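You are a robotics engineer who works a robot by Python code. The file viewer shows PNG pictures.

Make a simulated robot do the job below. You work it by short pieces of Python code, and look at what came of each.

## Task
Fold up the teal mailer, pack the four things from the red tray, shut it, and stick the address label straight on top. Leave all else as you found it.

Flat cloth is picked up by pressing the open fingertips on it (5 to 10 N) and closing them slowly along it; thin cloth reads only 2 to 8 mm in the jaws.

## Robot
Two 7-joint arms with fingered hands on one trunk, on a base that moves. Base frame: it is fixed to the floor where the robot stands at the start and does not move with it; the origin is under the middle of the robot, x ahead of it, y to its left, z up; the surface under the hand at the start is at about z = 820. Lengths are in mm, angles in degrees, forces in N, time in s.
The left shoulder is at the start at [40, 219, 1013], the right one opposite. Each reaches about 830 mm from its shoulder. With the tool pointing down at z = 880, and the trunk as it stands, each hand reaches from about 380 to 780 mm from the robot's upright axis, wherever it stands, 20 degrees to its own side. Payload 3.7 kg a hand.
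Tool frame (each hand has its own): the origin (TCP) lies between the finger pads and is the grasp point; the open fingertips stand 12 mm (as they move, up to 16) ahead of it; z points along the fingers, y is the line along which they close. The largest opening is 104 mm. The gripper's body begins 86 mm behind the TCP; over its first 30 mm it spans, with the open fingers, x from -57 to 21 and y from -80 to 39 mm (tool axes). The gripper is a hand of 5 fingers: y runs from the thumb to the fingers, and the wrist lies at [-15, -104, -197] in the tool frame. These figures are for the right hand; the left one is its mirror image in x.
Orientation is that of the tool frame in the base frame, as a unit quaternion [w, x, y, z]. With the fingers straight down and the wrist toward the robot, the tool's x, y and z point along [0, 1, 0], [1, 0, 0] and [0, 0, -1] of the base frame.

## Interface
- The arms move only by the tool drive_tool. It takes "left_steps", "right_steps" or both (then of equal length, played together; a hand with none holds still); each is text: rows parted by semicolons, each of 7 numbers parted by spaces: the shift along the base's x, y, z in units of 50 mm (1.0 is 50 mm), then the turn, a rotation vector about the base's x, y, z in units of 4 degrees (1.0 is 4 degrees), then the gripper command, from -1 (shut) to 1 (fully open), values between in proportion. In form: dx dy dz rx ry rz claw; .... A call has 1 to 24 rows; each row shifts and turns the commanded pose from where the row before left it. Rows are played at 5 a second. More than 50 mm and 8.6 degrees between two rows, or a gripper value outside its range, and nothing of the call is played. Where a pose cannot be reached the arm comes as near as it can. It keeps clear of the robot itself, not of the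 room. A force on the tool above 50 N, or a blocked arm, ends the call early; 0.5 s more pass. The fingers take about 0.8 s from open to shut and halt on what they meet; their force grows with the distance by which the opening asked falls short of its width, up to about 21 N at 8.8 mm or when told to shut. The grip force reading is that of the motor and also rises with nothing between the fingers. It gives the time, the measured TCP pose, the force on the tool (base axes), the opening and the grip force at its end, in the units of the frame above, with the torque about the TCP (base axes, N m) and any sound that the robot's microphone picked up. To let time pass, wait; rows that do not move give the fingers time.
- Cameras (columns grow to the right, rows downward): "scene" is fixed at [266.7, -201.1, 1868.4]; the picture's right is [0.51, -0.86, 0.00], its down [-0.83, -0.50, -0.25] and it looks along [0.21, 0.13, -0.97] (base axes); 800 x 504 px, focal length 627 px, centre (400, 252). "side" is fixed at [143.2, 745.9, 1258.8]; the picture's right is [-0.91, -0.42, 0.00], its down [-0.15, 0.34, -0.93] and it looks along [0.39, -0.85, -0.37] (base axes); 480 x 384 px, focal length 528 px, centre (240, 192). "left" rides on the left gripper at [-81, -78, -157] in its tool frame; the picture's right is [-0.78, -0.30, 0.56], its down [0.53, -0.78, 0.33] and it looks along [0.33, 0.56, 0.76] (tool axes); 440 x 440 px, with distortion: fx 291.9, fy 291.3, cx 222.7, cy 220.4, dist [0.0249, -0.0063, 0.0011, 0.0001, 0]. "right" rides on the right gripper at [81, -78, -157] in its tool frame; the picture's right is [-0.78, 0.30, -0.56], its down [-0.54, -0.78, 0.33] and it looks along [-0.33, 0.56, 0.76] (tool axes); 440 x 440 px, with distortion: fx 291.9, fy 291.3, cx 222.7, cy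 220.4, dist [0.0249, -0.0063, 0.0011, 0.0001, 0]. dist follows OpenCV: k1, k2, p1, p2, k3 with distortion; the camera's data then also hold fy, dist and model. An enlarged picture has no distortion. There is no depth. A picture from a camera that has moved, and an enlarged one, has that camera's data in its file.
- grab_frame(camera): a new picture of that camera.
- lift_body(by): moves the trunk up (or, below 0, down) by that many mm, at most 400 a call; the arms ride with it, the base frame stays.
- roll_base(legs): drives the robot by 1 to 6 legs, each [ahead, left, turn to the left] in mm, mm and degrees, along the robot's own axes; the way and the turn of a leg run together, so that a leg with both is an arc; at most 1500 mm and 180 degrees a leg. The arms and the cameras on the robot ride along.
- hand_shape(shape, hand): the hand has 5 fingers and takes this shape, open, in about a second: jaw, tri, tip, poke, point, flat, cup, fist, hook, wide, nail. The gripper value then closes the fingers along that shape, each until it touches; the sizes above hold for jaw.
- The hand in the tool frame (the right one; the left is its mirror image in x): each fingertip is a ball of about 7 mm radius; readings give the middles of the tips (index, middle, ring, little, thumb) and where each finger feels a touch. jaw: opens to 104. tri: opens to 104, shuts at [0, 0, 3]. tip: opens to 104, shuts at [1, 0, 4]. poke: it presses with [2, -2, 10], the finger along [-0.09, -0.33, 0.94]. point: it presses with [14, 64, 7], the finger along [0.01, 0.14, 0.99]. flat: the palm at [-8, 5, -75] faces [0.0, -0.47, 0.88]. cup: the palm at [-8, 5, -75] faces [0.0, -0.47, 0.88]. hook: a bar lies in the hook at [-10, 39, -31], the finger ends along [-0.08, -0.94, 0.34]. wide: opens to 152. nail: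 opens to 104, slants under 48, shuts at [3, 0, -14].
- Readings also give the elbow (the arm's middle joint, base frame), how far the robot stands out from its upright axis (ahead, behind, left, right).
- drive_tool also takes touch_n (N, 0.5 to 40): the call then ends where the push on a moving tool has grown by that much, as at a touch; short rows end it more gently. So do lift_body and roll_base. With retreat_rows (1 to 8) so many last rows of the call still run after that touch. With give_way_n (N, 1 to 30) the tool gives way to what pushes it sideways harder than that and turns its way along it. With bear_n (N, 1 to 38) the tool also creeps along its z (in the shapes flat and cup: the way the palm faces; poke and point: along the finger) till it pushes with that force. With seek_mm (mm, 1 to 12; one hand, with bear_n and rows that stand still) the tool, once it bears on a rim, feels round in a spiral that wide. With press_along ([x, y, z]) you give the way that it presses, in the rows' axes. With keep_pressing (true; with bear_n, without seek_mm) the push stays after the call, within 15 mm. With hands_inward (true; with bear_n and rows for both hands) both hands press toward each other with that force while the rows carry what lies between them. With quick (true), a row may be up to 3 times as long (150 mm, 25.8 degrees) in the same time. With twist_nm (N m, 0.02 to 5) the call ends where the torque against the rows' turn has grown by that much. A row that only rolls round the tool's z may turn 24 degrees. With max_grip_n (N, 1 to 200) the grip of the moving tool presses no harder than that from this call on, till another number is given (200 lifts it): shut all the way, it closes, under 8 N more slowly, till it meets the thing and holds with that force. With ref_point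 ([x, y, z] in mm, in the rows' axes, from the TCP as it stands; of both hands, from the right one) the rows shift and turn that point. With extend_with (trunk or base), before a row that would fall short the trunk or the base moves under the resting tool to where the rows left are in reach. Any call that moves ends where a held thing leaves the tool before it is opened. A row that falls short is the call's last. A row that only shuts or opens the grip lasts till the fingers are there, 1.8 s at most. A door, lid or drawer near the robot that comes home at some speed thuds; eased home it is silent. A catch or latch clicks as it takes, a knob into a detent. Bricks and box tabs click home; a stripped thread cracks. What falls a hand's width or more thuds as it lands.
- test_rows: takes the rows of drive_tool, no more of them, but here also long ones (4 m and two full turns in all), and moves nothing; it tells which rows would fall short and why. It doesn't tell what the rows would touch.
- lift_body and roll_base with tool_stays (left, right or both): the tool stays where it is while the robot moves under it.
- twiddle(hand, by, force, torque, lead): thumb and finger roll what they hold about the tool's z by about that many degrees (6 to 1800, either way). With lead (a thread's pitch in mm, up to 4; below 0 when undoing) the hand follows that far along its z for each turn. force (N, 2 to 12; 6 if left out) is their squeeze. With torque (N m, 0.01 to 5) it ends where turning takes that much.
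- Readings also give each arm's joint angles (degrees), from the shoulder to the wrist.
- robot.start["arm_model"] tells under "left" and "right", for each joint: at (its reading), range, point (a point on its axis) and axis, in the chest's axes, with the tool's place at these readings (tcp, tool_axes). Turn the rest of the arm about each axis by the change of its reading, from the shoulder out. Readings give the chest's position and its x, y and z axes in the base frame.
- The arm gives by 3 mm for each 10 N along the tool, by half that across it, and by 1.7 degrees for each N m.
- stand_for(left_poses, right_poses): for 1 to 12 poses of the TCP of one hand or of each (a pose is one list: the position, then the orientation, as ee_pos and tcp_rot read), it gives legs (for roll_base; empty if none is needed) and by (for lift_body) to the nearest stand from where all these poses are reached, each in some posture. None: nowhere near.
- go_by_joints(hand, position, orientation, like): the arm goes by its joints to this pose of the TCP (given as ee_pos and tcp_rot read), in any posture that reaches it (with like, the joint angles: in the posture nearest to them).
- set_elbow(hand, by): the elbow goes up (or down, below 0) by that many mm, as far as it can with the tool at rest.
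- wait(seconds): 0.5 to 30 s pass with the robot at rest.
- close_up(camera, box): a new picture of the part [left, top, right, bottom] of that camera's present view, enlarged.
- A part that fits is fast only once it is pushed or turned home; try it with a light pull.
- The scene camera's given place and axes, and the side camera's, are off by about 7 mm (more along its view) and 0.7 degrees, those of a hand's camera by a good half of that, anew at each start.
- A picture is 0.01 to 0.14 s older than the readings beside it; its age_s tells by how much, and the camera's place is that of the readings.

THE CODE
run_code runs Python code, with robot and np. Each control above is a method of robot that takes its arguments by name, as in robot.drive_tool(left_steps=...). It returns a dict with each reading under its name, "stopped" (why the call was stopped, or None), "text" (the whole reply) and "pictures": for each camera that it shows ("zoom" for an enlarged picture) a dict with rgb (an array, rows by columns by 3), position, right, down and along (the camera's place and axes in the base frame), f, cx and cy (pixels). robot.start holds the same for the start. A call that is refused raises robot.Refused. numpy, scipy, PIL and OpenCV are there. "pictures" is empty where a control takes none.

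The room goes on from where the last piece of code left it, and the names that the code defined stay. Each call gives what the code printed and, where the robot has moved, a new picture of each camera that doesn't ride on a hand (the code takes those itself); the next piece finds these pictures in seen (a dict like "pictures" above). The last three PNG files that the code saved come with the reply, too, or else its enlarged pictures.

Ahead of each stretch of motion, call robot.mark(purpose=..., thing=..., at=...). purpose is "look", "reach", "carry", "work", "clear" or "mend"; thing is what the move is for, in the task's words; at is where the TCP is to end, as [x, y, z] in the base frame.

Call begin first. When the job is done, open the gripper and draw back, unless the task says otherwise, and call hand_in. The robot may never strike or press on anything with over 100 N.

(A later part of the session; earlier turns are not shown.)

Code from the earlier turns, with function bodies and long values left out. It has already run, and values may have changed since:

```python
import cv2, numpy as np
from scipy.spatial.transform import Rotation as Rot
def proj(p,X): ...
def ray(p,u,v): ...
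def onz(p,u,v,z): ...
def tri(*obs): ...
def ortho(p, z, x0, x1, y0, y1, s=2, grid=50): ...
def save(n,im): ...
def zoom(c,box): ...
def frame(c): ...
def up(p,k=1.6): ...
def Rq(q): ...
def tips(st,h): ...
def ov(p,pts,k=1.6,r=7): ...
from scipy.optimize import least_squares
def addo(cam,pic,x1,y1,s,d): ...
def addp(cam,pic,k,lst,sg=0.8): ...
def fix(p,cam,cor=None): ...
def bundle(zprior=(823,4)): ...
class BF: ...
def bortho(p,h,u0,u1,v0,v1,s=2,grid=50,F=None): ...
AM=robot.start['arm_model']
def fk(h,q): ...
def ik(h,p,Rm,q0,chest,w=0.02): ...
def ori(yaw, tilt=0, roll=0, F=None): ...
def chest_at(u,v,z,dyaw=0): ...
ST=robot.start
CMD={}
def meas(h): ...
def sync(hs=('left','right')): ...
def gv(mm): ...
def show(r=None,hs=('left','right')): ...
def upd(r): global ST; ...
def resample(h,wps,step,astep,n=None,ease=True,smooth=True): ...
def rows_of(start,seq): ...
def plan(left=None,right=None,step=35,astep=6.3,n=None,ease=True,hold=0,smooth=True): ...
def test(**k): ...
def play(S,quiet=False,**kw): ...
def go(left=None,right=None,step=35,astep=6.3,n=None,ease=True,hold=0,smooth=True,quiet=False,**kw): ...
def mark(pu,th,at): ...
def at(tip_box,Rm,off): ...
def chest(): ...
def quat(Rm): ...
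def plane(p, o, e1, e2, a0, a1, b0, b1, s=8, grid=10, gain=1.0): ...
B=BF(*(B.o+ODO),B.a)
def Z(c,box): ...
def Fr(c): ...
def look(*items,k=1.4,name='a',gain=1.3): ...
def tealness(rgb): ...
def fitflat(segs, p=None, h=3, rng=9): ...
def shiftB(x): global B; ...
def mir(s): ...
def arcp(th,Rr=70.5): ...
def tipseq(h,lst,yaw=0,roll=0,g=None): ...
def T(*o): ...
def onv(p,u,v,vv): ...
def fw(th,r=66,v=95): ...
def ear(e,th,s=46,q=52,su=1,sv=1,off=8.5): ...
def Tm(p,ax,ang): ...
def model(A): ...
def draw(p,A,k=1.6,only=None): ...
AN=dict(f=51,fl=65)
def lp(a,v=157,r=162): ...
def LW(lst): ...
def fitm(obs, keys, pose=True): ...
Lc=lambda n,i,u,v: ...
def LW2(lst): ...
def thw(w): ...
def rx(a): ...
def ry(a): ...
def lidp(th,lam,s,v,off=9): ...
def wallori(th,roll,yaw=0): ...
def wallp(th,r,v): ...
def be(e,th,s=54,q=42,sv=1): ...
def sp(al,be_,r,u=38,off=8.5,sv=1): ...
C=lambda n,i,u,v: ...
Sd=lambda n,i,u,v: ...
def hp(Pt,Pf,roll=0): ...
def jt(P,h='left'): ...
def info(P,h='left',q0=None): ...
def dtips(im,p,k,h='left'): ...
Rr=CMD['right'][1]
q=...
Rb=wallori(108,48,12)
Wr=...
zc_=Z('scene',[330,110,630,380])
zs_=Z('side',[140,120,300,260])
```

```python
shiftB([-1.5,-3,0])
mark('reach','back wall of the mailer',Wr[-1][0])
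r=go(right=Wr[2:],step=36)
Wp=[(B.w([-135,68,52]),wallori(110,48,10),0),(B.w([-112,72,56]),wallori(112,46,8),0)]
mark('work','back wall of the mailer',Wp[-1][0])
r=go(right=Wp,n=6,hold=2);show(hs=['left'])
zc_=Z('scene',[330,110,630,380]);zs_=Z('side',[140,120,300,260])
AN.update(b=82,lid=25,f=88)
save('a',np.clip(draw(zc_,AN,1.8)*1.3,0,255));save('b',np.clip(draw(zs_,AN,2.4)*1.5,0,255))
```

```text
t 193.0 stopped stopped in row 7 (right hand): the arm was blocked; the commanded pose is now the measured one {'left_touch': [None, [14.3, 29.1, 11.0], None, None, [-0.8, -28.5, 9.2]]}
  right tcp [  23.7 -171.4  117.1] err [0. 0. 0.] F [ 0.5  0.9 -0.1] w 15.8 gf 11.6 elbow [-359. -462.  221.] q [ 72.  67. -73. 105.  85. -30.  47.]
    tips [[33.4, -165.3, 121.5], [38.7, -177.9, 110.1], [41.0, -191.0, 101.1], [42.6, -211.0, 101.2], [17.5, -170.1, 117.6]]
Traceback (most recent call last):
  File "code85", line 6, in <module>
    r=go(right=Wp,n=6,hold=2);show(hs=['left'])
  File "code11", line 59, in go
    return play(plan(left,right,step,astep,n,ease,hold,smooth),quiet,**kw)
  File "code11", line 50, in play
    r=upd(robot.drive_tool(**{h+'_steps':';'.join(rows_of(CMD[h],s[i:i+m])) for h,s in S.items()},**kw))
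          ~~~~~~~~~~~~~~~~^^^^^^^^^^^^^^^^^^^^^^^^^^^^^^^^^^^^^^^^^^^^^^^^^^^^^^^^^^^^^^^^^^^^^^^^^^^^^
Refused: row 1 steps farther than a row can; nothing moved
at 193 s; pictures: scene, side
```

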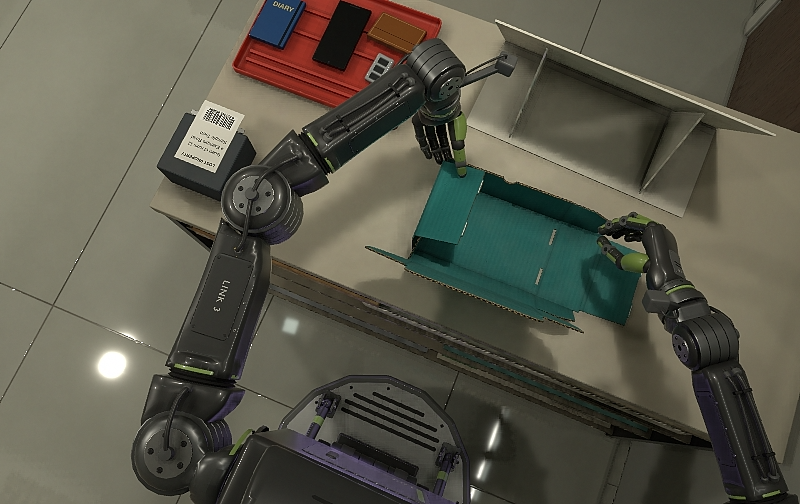

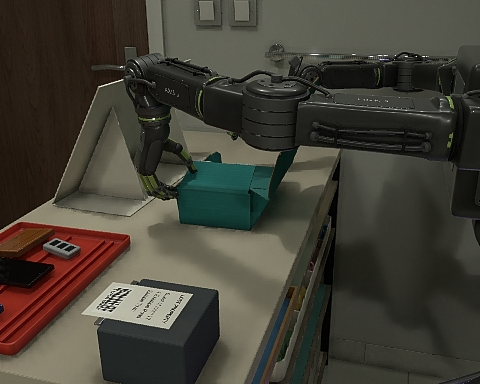

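```python
print(ST['text'])
a=Z('scene',[560,300,800,504]);b=Z('side',[280,0,480,160])
save('a',np.clip(up(a,1.6)*1.5,0,255));save('b',np.clip(up(b,2.4)*1.5,0,255))
p=Fr('right');save('c',np.clip(up(p,1.6)*1.3,0,255))
```

```text
time: 193.0
left_ee_pos: [656.8, -92.9, 904.6]
left_tcp_rot: [-0.094, 0.37, 0.855, -0.351]
left_contact_force: [-0.1, 0.9, 2.7]
left_torque: [-0.04, 0.01, -0.04]
left_gripper_width: 43.0
left_grasp_force: 3.4
left_shape: jaw
left_fingertips: [[-6.1, 26.8, 4.6], [10.5, 31.4, 4.4], [26.9, 23.8, 0.1], [42.7, 26.9, -11.8], [0.7, -30.9, 3.5]]
left_touch: [-, [14.3, 29.1, 11.0], -, -, [-0.8, -28.5, 9.2]]
left_joint angles: [92.9, 11.2, -86.3, 42.9, 95.8, -91.4, 69.9]
left_elbow: [392.3, 73.7, 1092.1]
right_ee_pos: [649.2, -356.0, 935.4]
right_tcp_rot: [-0.215, 0.586, 0.721, 0.302]
right_contact_force: [0.3, 1.0, -0.1]
right_torque: [0.0, -0.04, -0.01]
right_gripper_width: 15.8
right_grasp_force: 11.6
right_shape: jaw
right_fingertips: [[6.4, 10.2, 2.4], [-11.1, 13.6, 3.0], [-27.0, 14.6, 1.0], [-41.9, 16.6, -12.2], [1.9, -6.0, -0.5]]
right_joint angles: [72.3, 66.8, -73.0, 104.9, 84.7, -30.3, 47.3]
right_elbow: [317.0, -704.0, 1039.6]
right joints allow a turn about the tool's z of: [170.0, 0.0]
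the right forearm leant on something, up to 18 N
trunk travel left (down, up): [-315.0, 156.0]
robot x, y, heading: [75.1, -231.4, 7.4]
stands out: [672.0, 391.0, 328.0, 574.0]
chest position: [78.1, -230.6, 1076.8]
chest axes: [[0.9915, 0.1298, -0.0022], [-0.1298, 0.9915, 0.0004], [0.0022, -0.0001, 1.0]]
stops so far: 1
stopped in row 7 (right hand): the arm was blocked; the commanded pose is now the measured one
at 193 s; pictures: a.png, b.png, c.png
```

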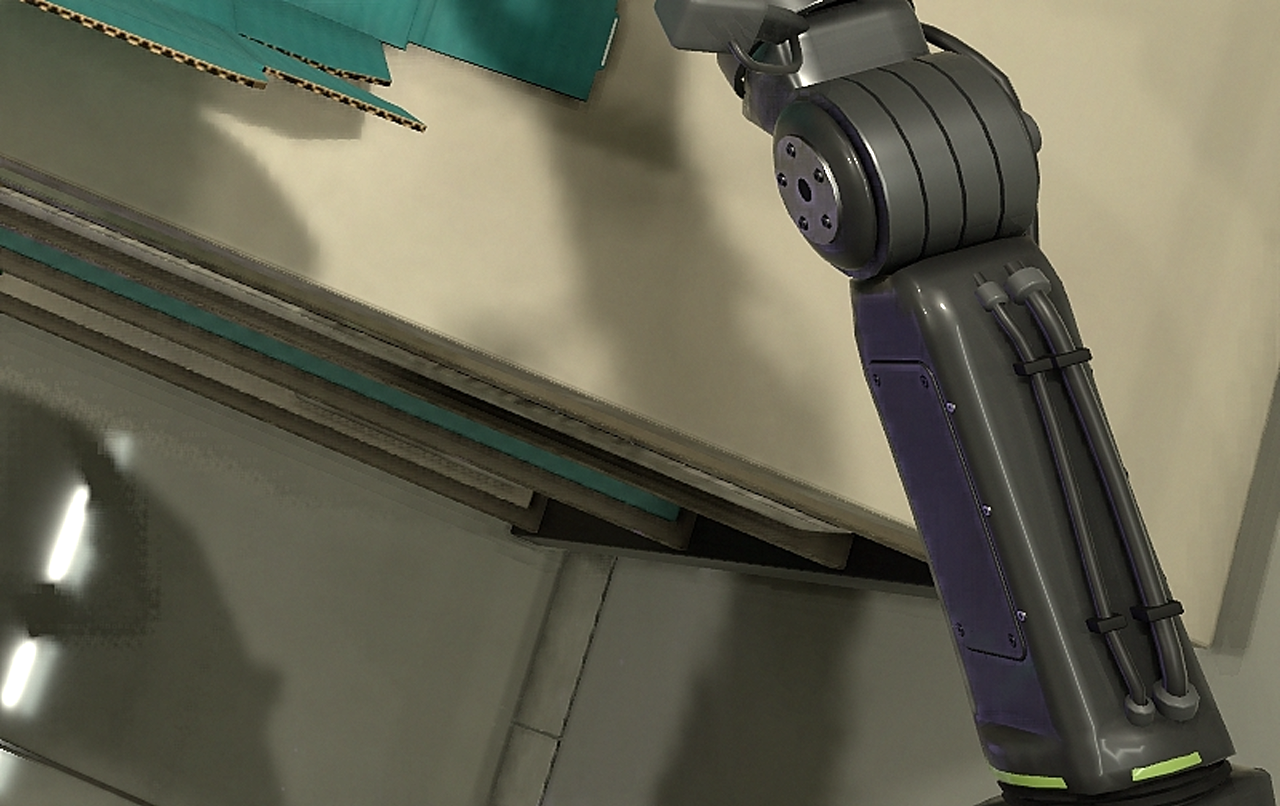

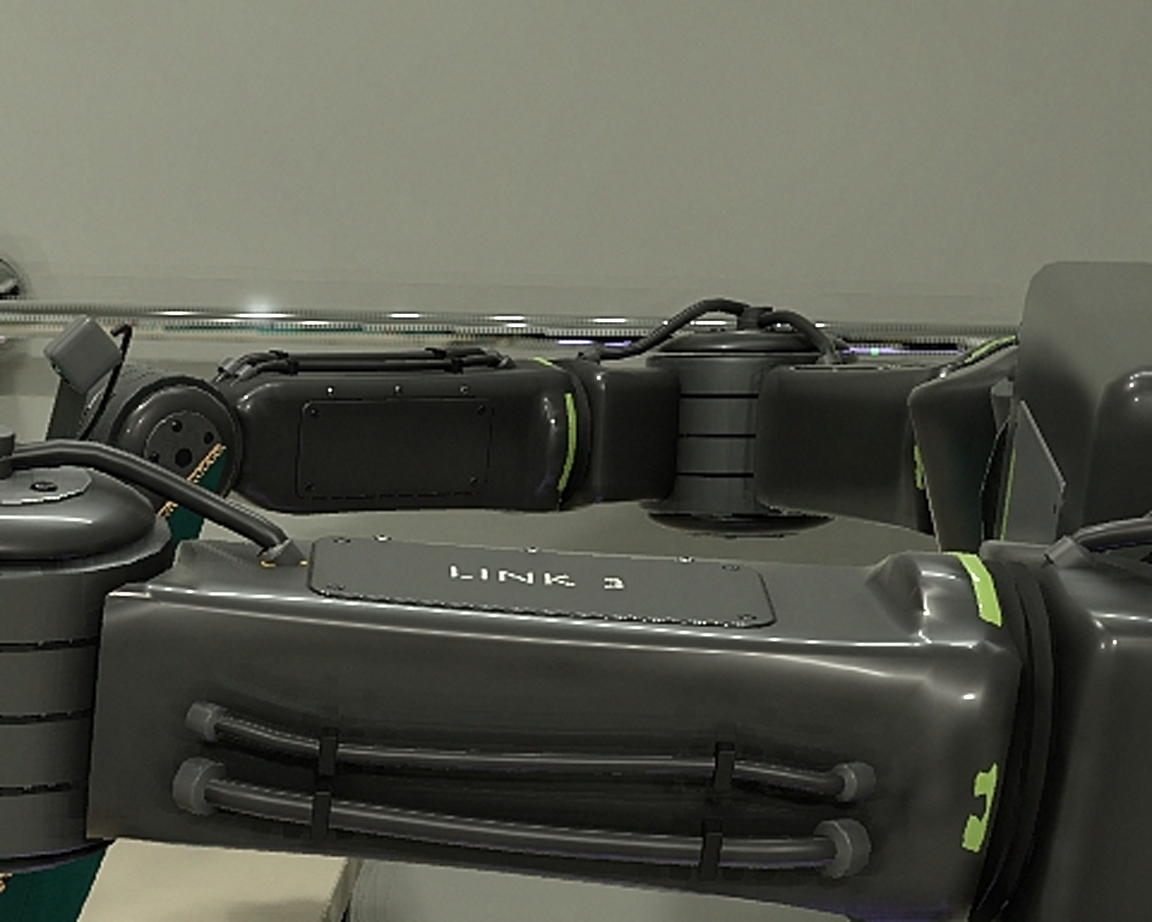

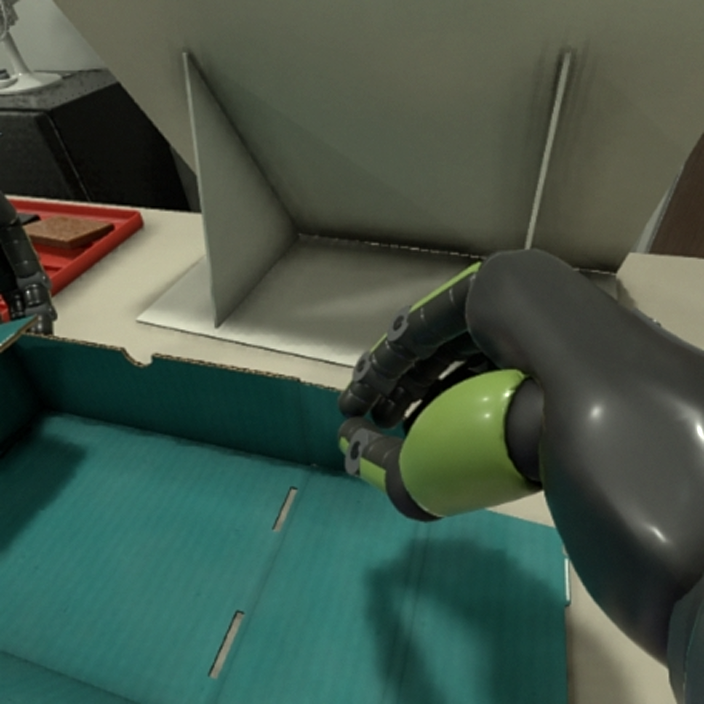

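```python
for uv in[(558,560),(495,800)]:
    X=onz(a,uv[0]/1.6,uv[1]/1.6,0);print('skirting foot',X.round(0),B.l(X).round(0))
X=onz(a,1213/1.6,647/1.6,818);print('table corner',X.round(0),B.l(X).round(0))
X=onz(a,1278/1.6,375/1.6,818);print('table edge',X.round(0),B.l(X).round(0))
s_=Fr('side')
for vv in(-500,-530,-560):
    print(vv,[onv(s_,u_,v_,vv).round(0) for u_,v_ in[(267,55),(450,60),(275,51)]])
print(ST['stands out'])
```

```text
skirting foot [ 500. -806.    0.] [-194. -592. -818.]
skirting foot [ 329. -838.    0.] [-369. -596. -818.]
table corner [ 502. -791.  818.] [-191. -577.   -0.]
table edge [ 618. -773.  818.] [ -73. -578.   -0.]
-500 [array([  32., -500.,  258.]), array([-458., -500.,  256.]), array([   9., -500.,  269.])]
-530 [array([  38., -530.,  254.]), array([-461., -530.,  252.]), array([  15., -530.,  266.])]
-560 [array([  45., -560.,  250.]), array([-464., -560.,  249.]), array([  21., -560.,  262.])]
[672.0, 391.0, 328.0, 574.0]
at 193 s; pictures: none, as the robot has not moved
```

```python
def ike(h,p,Rm,q0,eh,ch=None):
    co,cR=ch or chest();pl=cR.T@(np.array(p)-co);Rl=cR.T@Rm;rg=np.array(AM[h]['range'])
    def res(q):
        a_,b_,pts,_=fk(h,q);e=B.l(pts[3]@cR.T+co);return np.r_[a_-pl,200*Rot.from_matrix(b_@Rl.T).as_rotvec(),0.05*(e[2]-eh),0.003*(q-q0)]
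    s=least_squares(res,np.clip(q0,rg[:,0]+2.1,rg[:,1]-2.1),bounds=(rg[:,0]+2,rg[:,1]-2))
    return s.x,np.linalg.norm(s.fun[:6]),B.l(fk(h,s.x)[2]@cR.T+co)
Wr2=[(B.w([-20,-212,116]),Rr,0),(B.w([-115,-222,100]),wallori(103,42,5),0),(B.w([-168,-178,80]),Rb,0),(B.w([-170,-70,65]),Rb,0),(B.w([-158,55,56]),Rb,0)]
q=np.array(ST['right_joint angles']);q2=None
for P in [(*meas('right'),0)]+Wr2+Wp:
    q,e_,pts=ike('right',P[0],P[1],q,60)
    if q2 is None: q2=q
    q2,e2,pts2=ik('right',P[0],P[1],q2,chest())
    print(B.l(P[0]).round(0),q.round(0).astype(int).tolist(),round(e_,1),pts[3].round(0),'| min-change elbow',B.l(pts2[3]).round(0))
```

```text
[  24. -171.  117.] [34, 38, -9, 105, 65, -68, 34] 0.0 [-338. -375.   60.] | min-change elbow [-338. -375.   60.]
[ -20. -212.  116.] [24, 45, 1, 111, 73, -69, 32] 0.0 [-384. -403.   60.] | min-change elbow [-383. -401.   58.]
[-115. -222.  100.] [-2, 50, 19, 123, 87, -64, 22] 0.0 [-482. -426.   60.] | min-change elbow [-464. -394.   27.]
[-168. -178.   80.] [-17, 49, 22, 129, 99, -53, 8] 0.0 [-537. -421.   60.] | min-change elbow [-509. -352.   -6.]
[-170.  -70.   65.] [-4, 52, -8, 139, 68, -40, 35] 0.0 [-491. -426.   60.] | min-change elbow [-495. -293.  -37.]
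[-158.   55.   56.] [31, 44, -56, 137, 22, -42, 79] 0.0 [-360. -391.   60.] | min-change elbow [-467. -192.  -58.]
[-135.   68.   52.] [35, 41, -60, 133, 15, -41, 85] 0.0 [-342. -379.   60.] | min-change elbow [-461. -178.  -58.]
[-112.   72.   56.] [38, 39, -61, 130, 12, -44, 86] 0.0 [-327. -367.   60.] | min-change elbow [-447. -166.  -56.]
at 193 s; pictures: none, as the robot has not moved
```

```python
def ok(r):
    if r['stopped'] or 'leant' in r['text']:
        raise RuntimeError('stop: '+r['text'][-400:])
    return r
mark('mend','right elbow, away from the wall rail',meas('right')[0])
r=upd(robot.set_elbow(hand='right',by=-160));sync(['right']);show(hs=['right']);print(r['text'][-300:]);ok(r)
mark('reach','back wall of the mailer',Wr2[-1][0])
if B.l(r['right_elbow'])[2]<110:
    S=plan(right=Wr2,step=34);print(len(S['right']))
    for i in range(0,len(S['right']),6):
        r=ok(play({'right':S['right'][i:i+6]},quiet=True));e=B.l(r['right_elbow']);print(B.l(r['right_ee_pos']).round(0),e.round(0))
        if e[1]<-440 and e[2]>120: break
    show()
```

```text
t 195.0 stopped None {'left_touch': [None, [12.0, 25.2, 8.2], None, None, [-0.8, -29.7, 9.5]]}
  right tcp [  23.6 -171.2  115.6] err [0. 0. 0.] F [ 0.7 -0.3  0.2] w 14.4 gf 0.0 elbow [-343. -379.   66.] q [ 34.  40. -10. 105.  66. -66.  35.]
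    tips [[38.1, -164.6, 119.0], [39.4, -177.4, 107.6], [40.9, -190.9, 99.6], [42.4, -210.9, 99.6], [9.0, -168.9, 110.5]]
nt on something, up to 6 N
trunk travel left (down, up): [-315.0, 156.0]
robot x, y, heading: [75.1, -231.4, 7.4]
stands out: [672.0, 390.0, 328.0, 494.0]
chest position: [78.2, -231.9, 1077.7]
chest axes: [[0.9915, 0.1299, -0.0025], [-0.1299, 0.9915, 0.0007], [0.0025, -0.0004, 1.0]]
stops so far: 1
Traceback (most recent call last):
  File "code89", line 6, in <module>
    r=upd(robot.set_elbow(hand='right',by=-160));sync(['right']);show(hs=['right']);print(r['text'][-300:]);ok(r)
                                                                                                            ~~^^^
  File "code89", line 3, in ok
    raise RuntimeError('stop: '+r['text'][-400:])
RuntimeError: stop: .6, 39.6, -10.4, 105.1, 66.2, -66.4, 35.0]
right_elbow: [320.1, -618.7, 884.4]
the right forearm leant on something, up to 6 N
trunk travel left (down, up): [-315.0, 156.0]
robot x, y, heading: [75.1, -231.4, 7.4]
stands out: [672.0, 390.0, 328.0, 494.0]
chest position: [78.2, -231.9, 1077.7]
chest axes: [[0.9915, 0.1299, -0.0025], [-0.1299, 0.9915, 0.0007], [0.0025, -0.0004, 1.0]]
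stops so far: 1
at 195 s; pictures: scene, side
```

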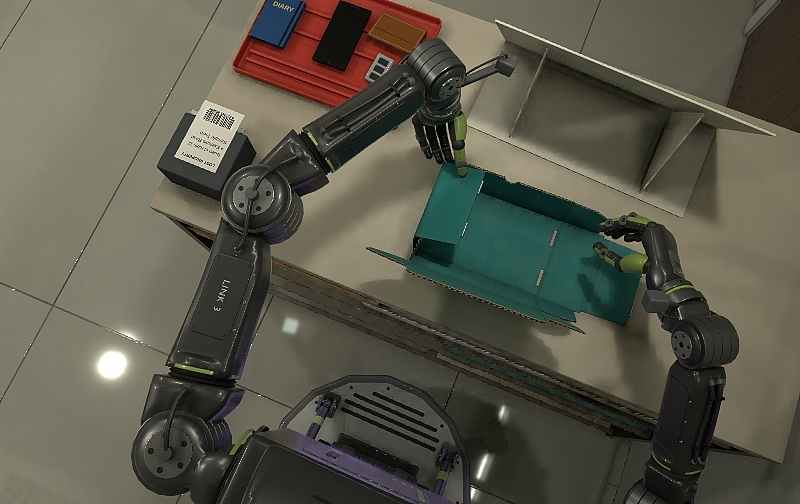

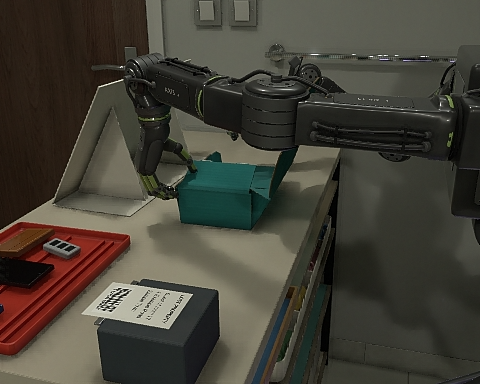

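```python
show(hs=['left'])
zc_=Z('scene',[330,110,630,380]);zs_=Z('side',[140,120,300,260])
AN.update(b=55,lid=22,f=88)
save('a',np.clip(draw(zc_,AN,1.8)*1.3,0,255));save('b',np.clip(draw(zs_,AN,2.4)*1.5,0,255))
pl=Z('left',[130,180,290,340]);save('c',np.clip(up(pl,1.6)*1.6,0,255))
```

```text
t 195.0 stopped None {'left_touch': [None, [12.0, 25.2, 8.2], None, None, [-0.8, -29.7, 9.5]]}
  left tcp [73.  86.7 86.4] err [ 1.5 -0.7 -0.5] F [1.3 0.7 2.8] w 44.6 gf 0.7 elbow [-162.  291.  280.] q [ 93.  11. -86.  43.  96. -91.  70.]
    tips [[93.2, 91.2, 65.1], [83.7, 104.8, 62.6], [72.2, 117.4, 67.7], [70.8, 136.7, 72.8], [50.6, 73.5, 105.8]]
at 195 s; pictures: a.png, b.png, c.png
```

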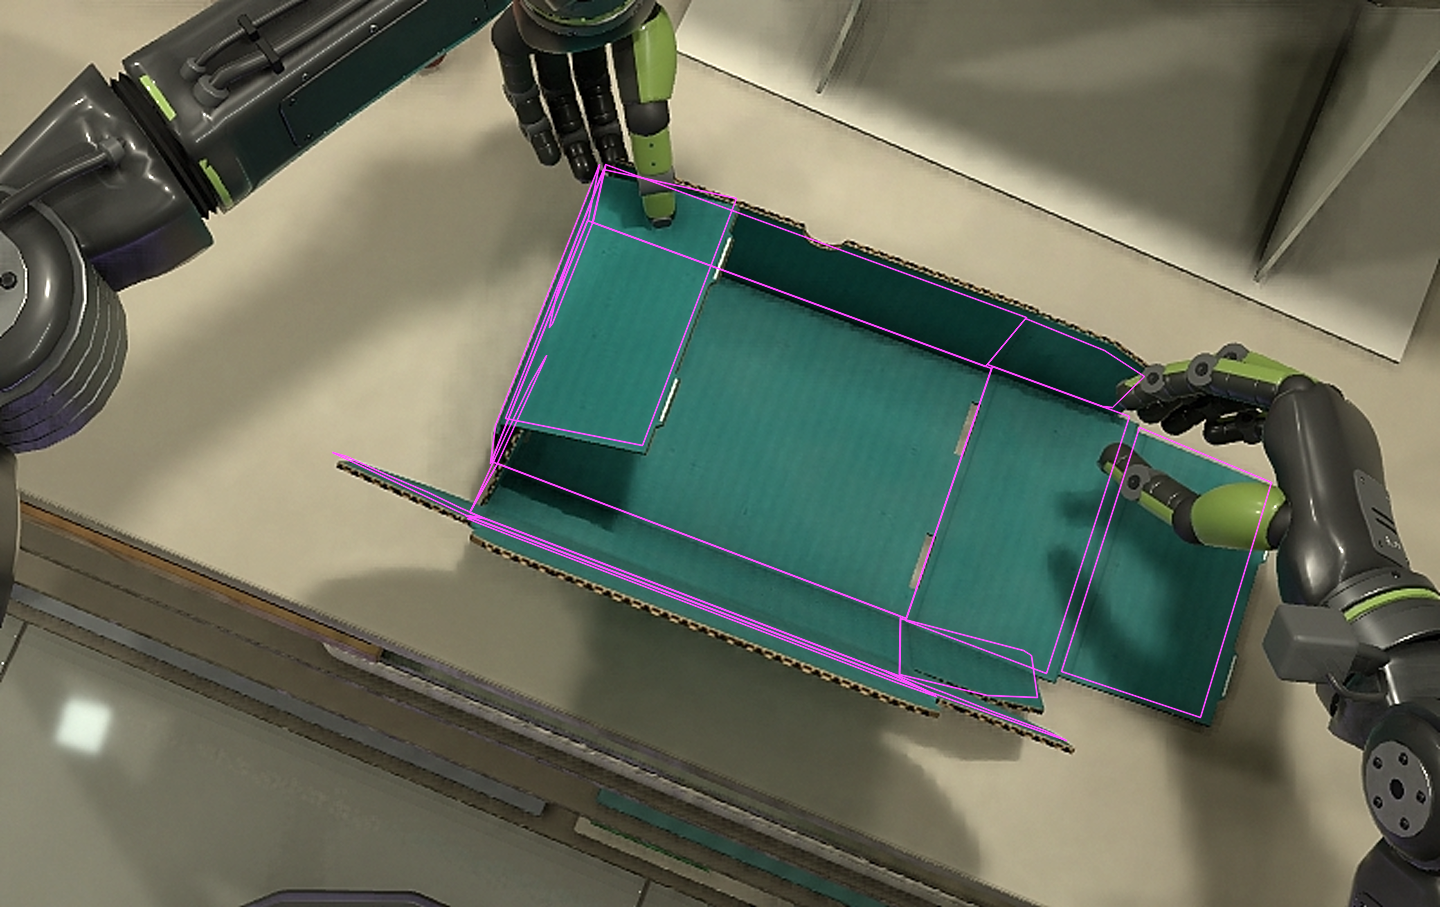

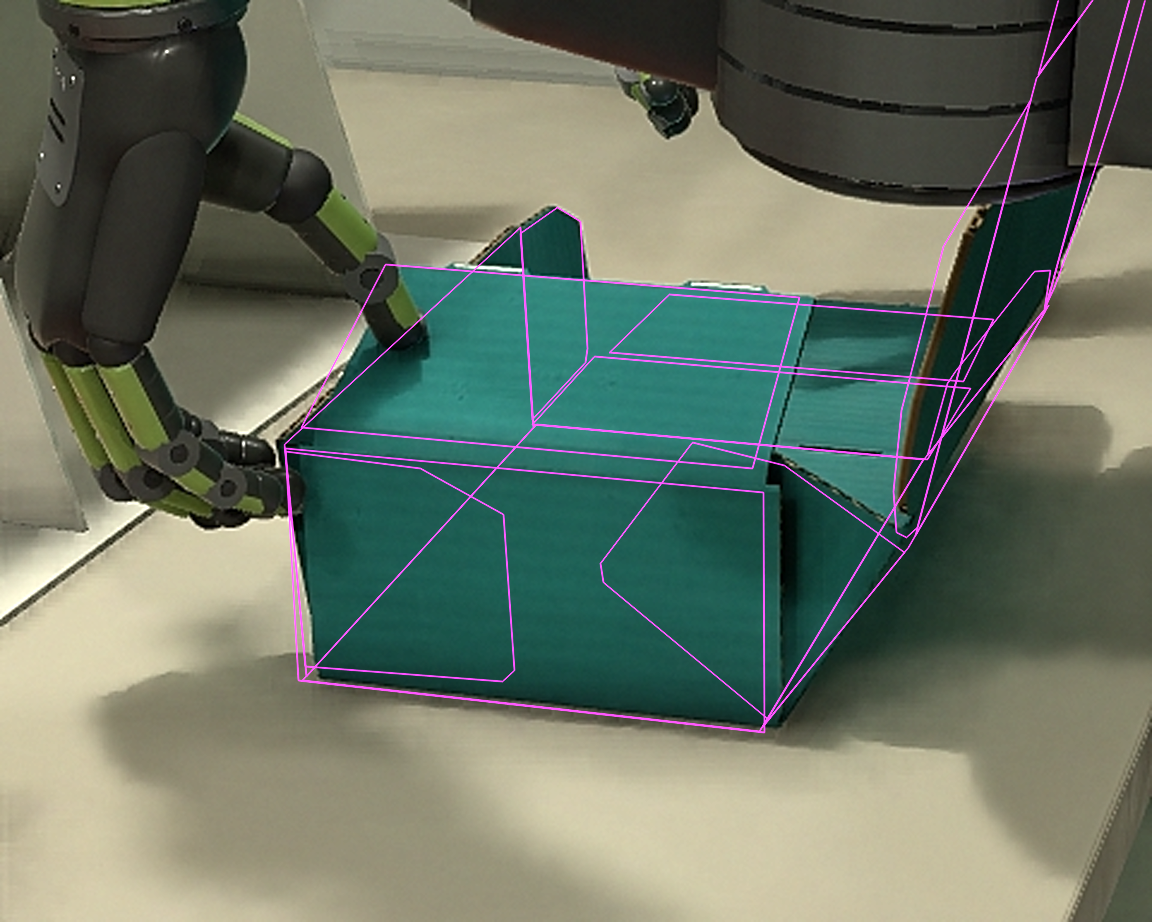

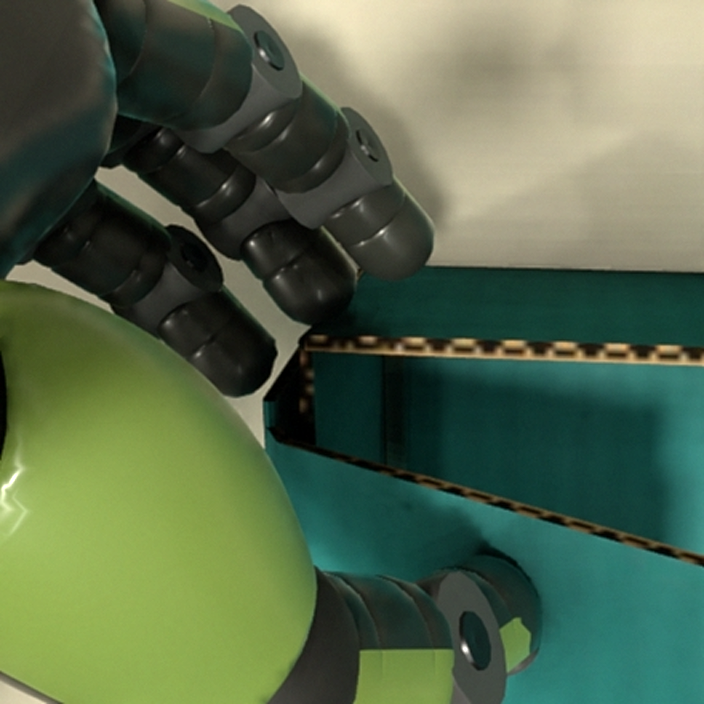

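```python
fitm([Sd('ol',0,319,679),Sd('ol',3,779,724),Sd('ol',2,779,487),Sd('f',1,277,440),Sd('b',1,910,524),C('ir',2,1211,725),C('or',2,1056,682),C('il',2,648,453),C('il',1,740,203)],['f','b','ol','sl'])
sync(['left']);show(hs=['left'])
T_=B.l(tips(ST,'left'))
Pw=hp((52.5,75.5,103.5),(89.5,96.5,64.5),-8);info(Pw)
```

```text
shift [-3.2 -6.   0.3] {'f': 81.5, 'b': 59.8, 'ol': 89.4, 'sl': 30.6} res [-0.7, -1.6, 0.9, -0.0, 0.5, -0.1, -0.0, -0.2, -0.4, 0.8, -0.2, -0.1, 0.2, -0.1, -0.2, -0.3, -0.0, 0.4]
t 195.0 stopped None {'left_touch': [None, [12.0, 25.2, 8.2], None, None, [-0.8, -29.7, 9.5]]}
  left tcp [76.7 92.2 86.4] err [0. 0. 0.] F [1.3 0.7 2.8] w 44.6 gf 0.7 elbow [-157.  298.  280.] q [ 93.  11. -86.  43.  96. -91.  70.]
    tips [[97.0, 96.6, 65.1], [87.5, 110.3, 62.6], [76.1, 122.9, 67.7], [74.8, 142.2, 72.8], [54.3, 79.2, 105.8]]
w 44 [[93, 91, 65], [83, 105, 63], [76, 121, 63], [74, 140, 73], [53, 76, 104], [98, 151, 299], [149, 64, 262]] q [93, 11, -86, 43, 96, -91, 69] e 0.0 elb [-154.  298.  275.]
at 195 s; pictures: none, as the robot has not moved
```

```python
Pw=hp((53.5,78,103.3),(89.5,96.5,64.5),-8)
Wr2=[(B.w([-16,-210,116]),Rr,0),(B.w([-115,-218,100]),wallori(103,42,5),0),(B.w([-168,-176,80]),Rb,0),(B.w([-170,-70,65]),Rb,0),(B.w([-158,55,56]),Rb,0)]
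mark('reach','back wall of the mailer',Wr2[-1][0])
S=plan(right=Wr2,step=34);n=len(S['right']);print(n)
Sl=plan(left=[Pw],n=4)['left'];S['left']=Sl+[Sl[-1]]*(n-4)
for i,j in((0,8),(8,n)):
    r=ok(play({h:s[i:j] for h,s in S.items()},quiet=True));e=B.l(r['right_elbow']);print(B.l(r['right_ee_pos']).round(0),e.round(0),r['stands out'])
    if e[1]<-440 and e[2]>110: break
show()
zc_=Z('scene',[330,110,630,380]);save('a',np.clip(draw(zc_,AN,1.8)*1.3,0,255))
pl=Z('left',[130,180,290,340]);save('c',np.clip(up(pl,1.6)*1.6,0,255))
```

```text
18
[-152. -199.   87.] [-513. -384.   28.] [672.0, 391.0, 317.0, 508.0]
[-157.   58.   58.] [-453. -234.  -51.] [672.0, 391.0, 318.0, 348.0]
t 199.7 stopped None {'left_touch': [None, [11.2, 23.8, 8.1], None, None, [-1.9, -28.2, 9.2]], 'right_touch': [None, [-15.0, 43.2, -46.5], None, None, None]}
  left tcp [72.7 89.5 86.5] err [-0.4  0.9  0.5] F [0.4 0.5 2. ] w 42.4 gf 0.7 elbow [-153.  290.  274.] q [ 92.   9. -86.  39.  97. -93.  65.]
    tips [[90.8, 91.4, 66.0], [83.3, 106.2, 62.6], [73.3, 120.5, 68.1], [72.0, 138.8, 73.7], [50.7, 78.9, 105.7]]
  right tcp [-157.1   58.3   57.7] err [0.9 3.3 1.7] F [-0.5  0.1  0.2] w 0.2 gf 20.6 elbow [-453. -234.  -51.] q [  3.  13. -20. 138.  39. -65.  33.]
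    tips [[-158.5, 62.9, 58.3], [-147.4, 55.6, 49.0], [-144.2, 42.5, 39.8], [-137.0, 24.8, 37.2], [-152.5, 56.0, 54.5]]
at 200 s; pictures: scene, side, a.png, c.png
```

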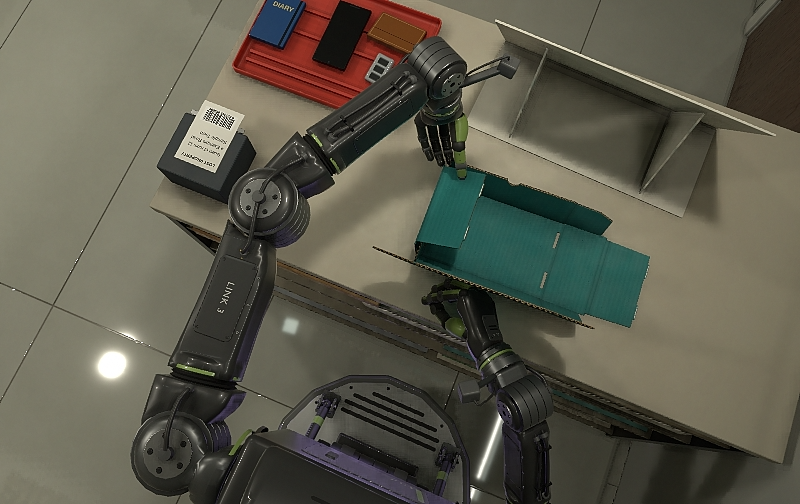

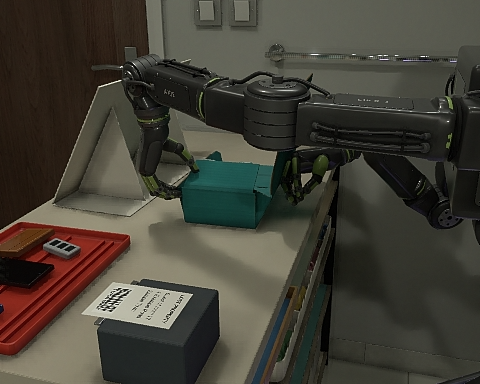

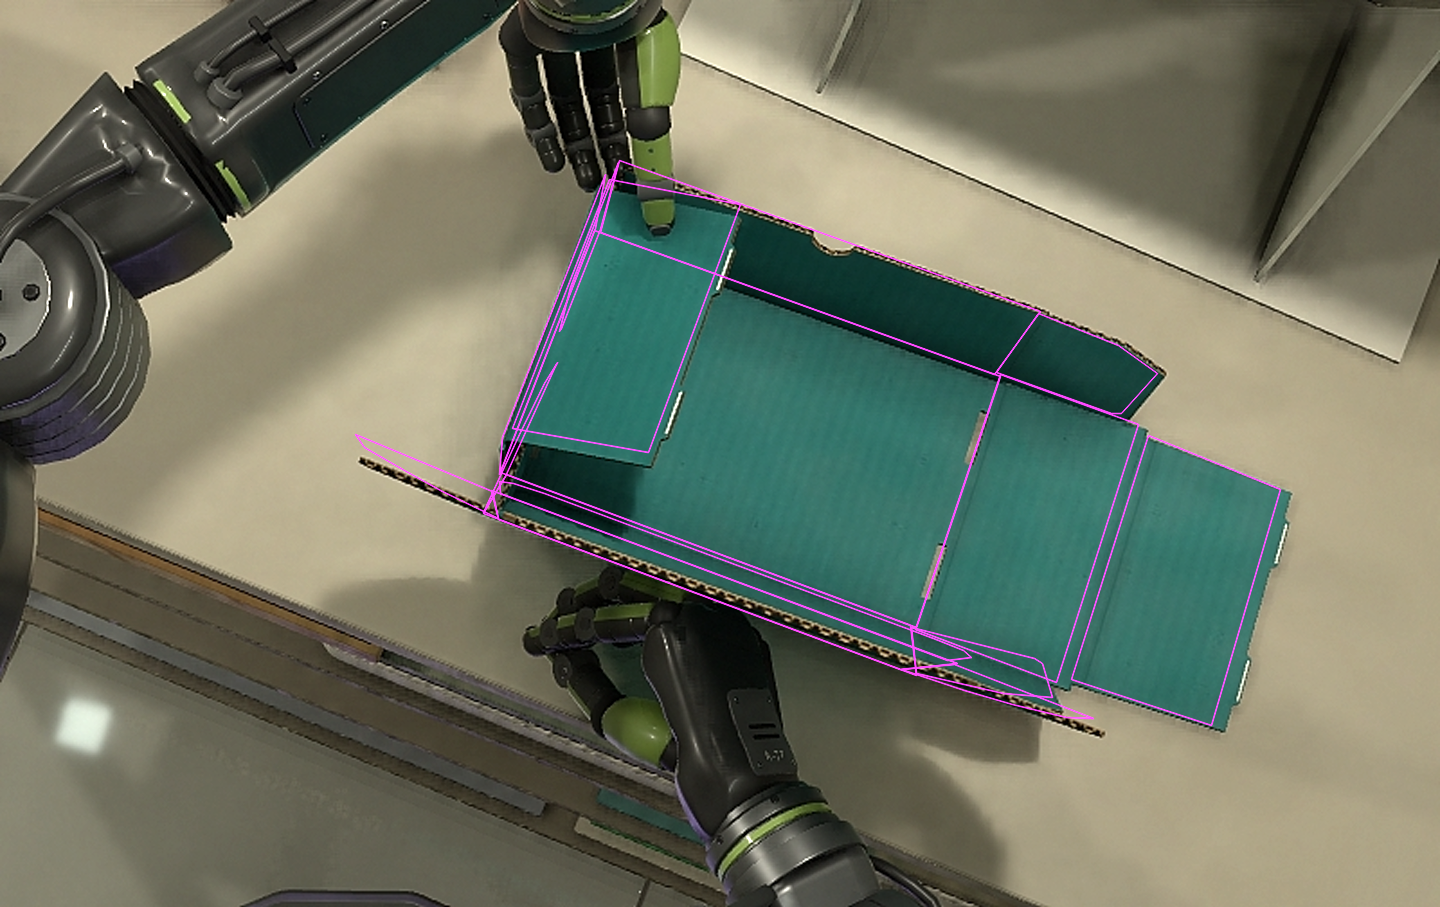

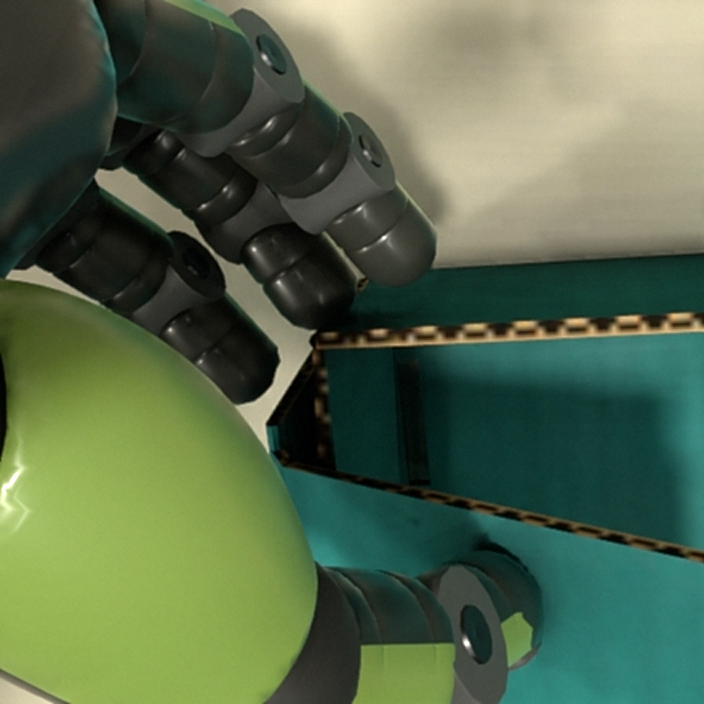

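```python
Wp=[(B.w([-140,66,50]),Rb,0),(B.w([-124,74,48]),Rb,0)]
mark('work','back wall of the mailer',Wp[-1][0])
r=ok(go(right=Wp,n=7,hold=2));show(hs=['left'])
zc_=Z('scene',[330,110,630,380]);zs_=Z('side',[140,120,300,260])
AN.update(b=85,lid=25,f=85)
save('a',np.clip(draw(zc_,AN,1.8)*1.3,0,255));save('b',np.clip(draw(zs_,AN,2.4)*1.5,0,255))
pl=Z('left',[130,180,290,340]);save('c',np.clip(up(pl,1.6)*1.6,0,255))
```

```text
t 201.5 stopped None {'left_mean force': [1.64, 0.54, 1.6], 'left_touch': [None, [10.3, 25.5, 7.7], None, None, [-2.1, -27.4, 8.6]], 'right_mean force': [-2.06, -0.74, 0.03], 'right_touch': [None, [-15.8, 43.3, -30.0], [-33.8, 36.6, -34.6], None, None]}
  right tcp [-125.4   75.3   48.4] err [-1.4  1.3  0.4] F [-2.  -1.2 -1.4] w 0.2 gf 20.8 elbow [-424. -236.  -47.] q [  9.  13. -24. 130.  37. -61.  35.]
    tips [[-126.8, 79.9, 49.0], [-115.6, 72.7, 39.7], [-112.5, 59.6, 30.5], [-105.3, 41.8, 27.9], [-120.8, 73.0, 45.2]]
t 201.5 stopped None {'left_mean force': [1.64, 0.54, 1.6], 'left_touch': [None, [10.3, 25.5, 7.7], None, None, [-2.1, -27.4, 8.6]], 'right_mean force': [-2.06, -0.74, 0.03], 'right_touch': [None, [-15.8, 43.3, -30.0], [-33.8, 36.6, -34.6], None, None]}
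  left tcp [72.9 89.5 86.5] err [-0.2  1.   0.5] F [1.3 1.4 1.7] w 42.4 gf 0.3 elbow [-153.  290.  274.] q [ 92.   9. -86.  39.  97. -93.  65.]
    tips [[91.0, 91.4, 66.0], [83.5, 106.2, 62.6], [73.5, 120.6, 68.1], [72.2, 138.8, 73.7], [50.9, 79.0, 105.7]]
at 202 s; pictures: scene, side, a.png, b.png, c.png
```

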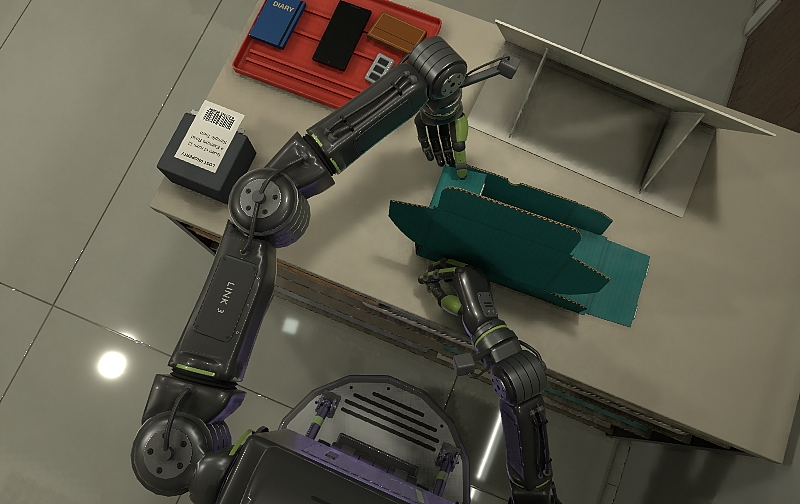

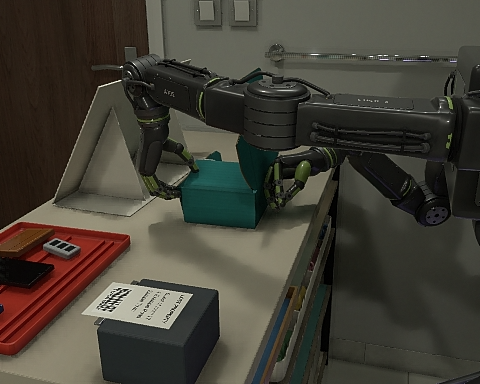

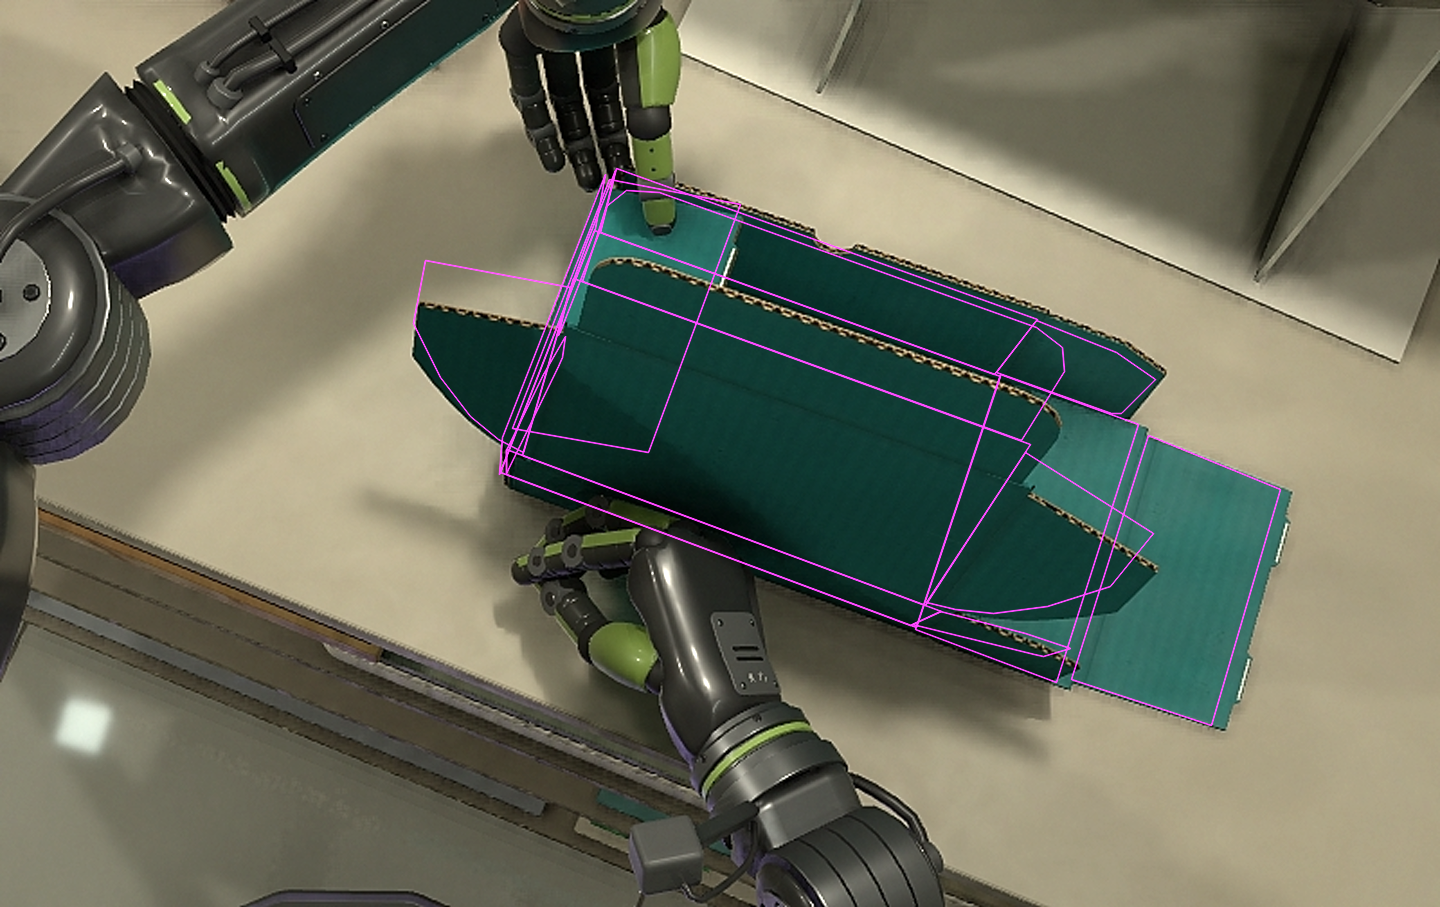

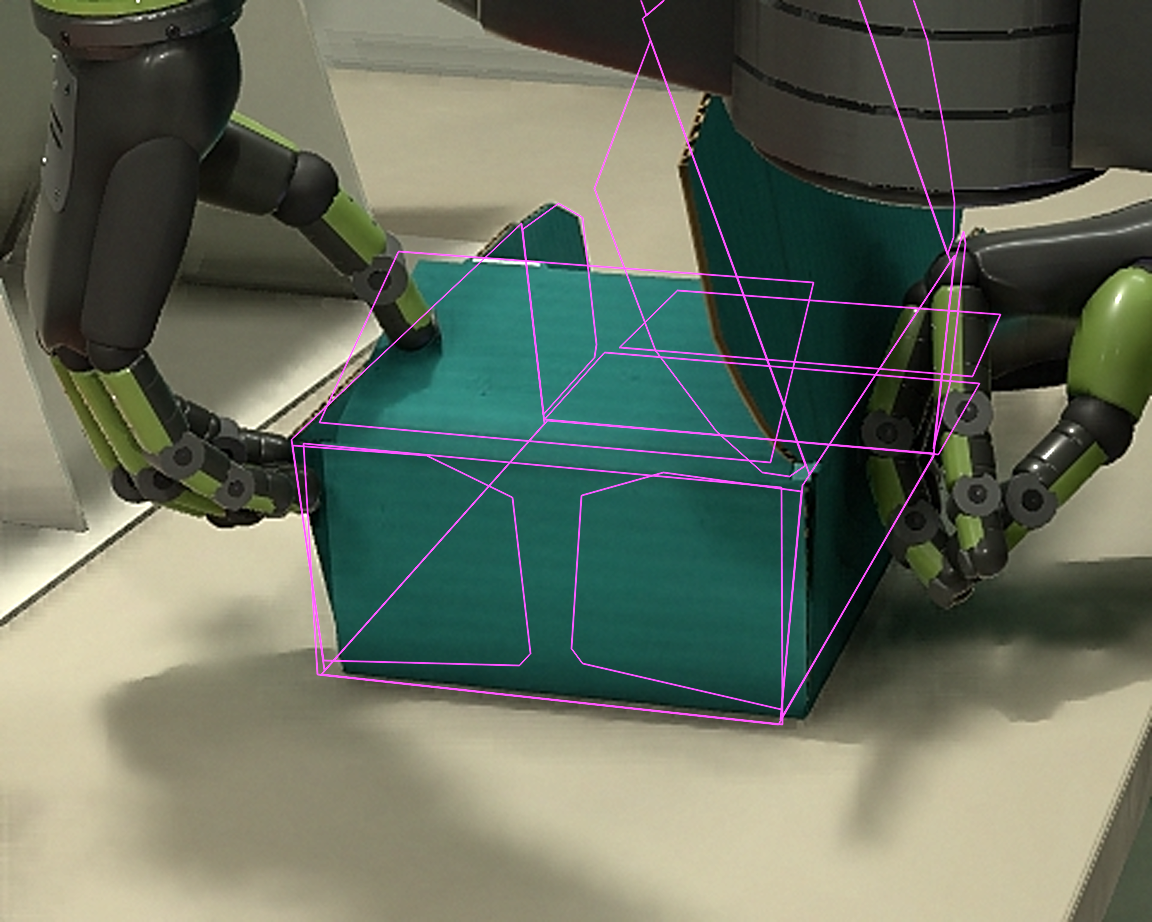

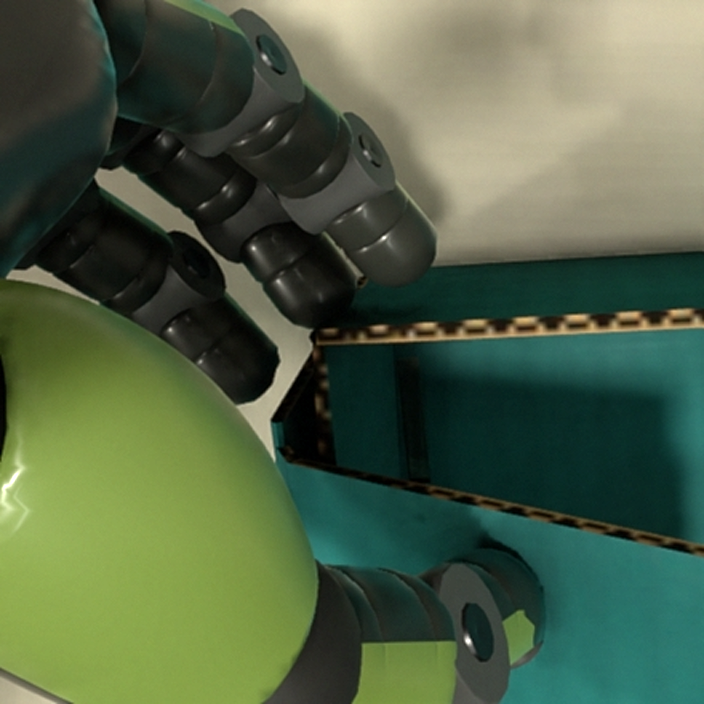

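```python
fitm([Sd('ol',0,343,671),Sd('ol',3,806,716),Sd('ol',2,808,479),Sd('f',1,293,437),Sd('il',1,418,262),C('ir',2,1227,730),C('ir',1,1291,493),C('or',2,1070,688),C('il',1,742,218),C('wl',5,421,304),C('wr',5,1157,569),C('br',3,1078,668)],['f','b','ol','sl','lid'])
show()
print(B.l(CMD['left'][0]),jt((*CMD['left'],42.4)).round(1))
```

```text
shift [-4.3 -5.9  0.9] {'f': 79.3, 'b': 78.5, 'ol': 86.9, 'sl': 36.2, 'lid': 28.9} res [-0.5, -0.4, 0.6, 0.0, -0.8, 1.4, -0.0, -0.2, 0.1, -0.4, -1.5, -0.2, -0.8, -0.7, -0.5, 0.4, 0.2, 0.4, 0.7, 0.4, 0.8, 0.0, 0.5, 0.2]
t 201.5 stopped None {'left_mean force': [1.64, 0.54, 1.6], 'left_touch': [None, [10.3, 25.5, 7.7], None, None, [-2.1, -27.4, 8.6]], 'right_mean force': [-2.06, -0.74, 0.03], 'right_touch': [None, [-15.8, 43.3, -30.0], [-33.8, 36.6, -34.6], None, None]}
  left tcp [78.8 94.2 86.5] err [-0.2  1.   0.5] F [1.4 1.4 1.7] w 42.4 gf 0.3 elbow [-143.  298.  274.] q [ 92.   9. -86.  39.  97. -93.  65.]
    tips [[97.0, 95.8, 66.0], [89.7, 110.7, 62.6], [79.9, 125.2, 68.1], [78.9, 143.5, 73.7], [56.6, 84.0, 105.7]]
  right tcp [-119.7   83.2   48.4] err [-1.4  1.4  0.4] F [-2.  -1.2 -1.4] w 0.2 gf 20.8 elbow [-423. -223.  -46.] q [  9.  13. -24. 130.  37. -61.  35.]
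    tips [[-121.0, 87.8, 49.0], [-110.0, 80.4, 39.7], [-107.1, 67.2, 30.5], [-100.2, 49.4, 27.9], [-115.2, 80.9, 45.2]]
[79.  93.2 86. ] [[ 98.5  95.6  64.6]
 [ 89.3 109.8  62.6]
 [ 83.5 125.8  63.1]
 [ 83.  145.   72.9]
 [ 59.3  83.1 103.7]
 [112.8 157.  297.3]
 [157.8  67.  260.4]]
at 202 s; pictures: none, as the robot has not moved
```

```python
z2=Z('side',[230,175,290,240])
save('a',np.hstack([np.clip(up(z2,1.8)*2.5,0,255),np.clip(draw(z2,AN,1.8,only=['b','ol','bl','lid','wl'])*2.5,0,255)]))
```

```text
at 202 s; pictures: a.png
```

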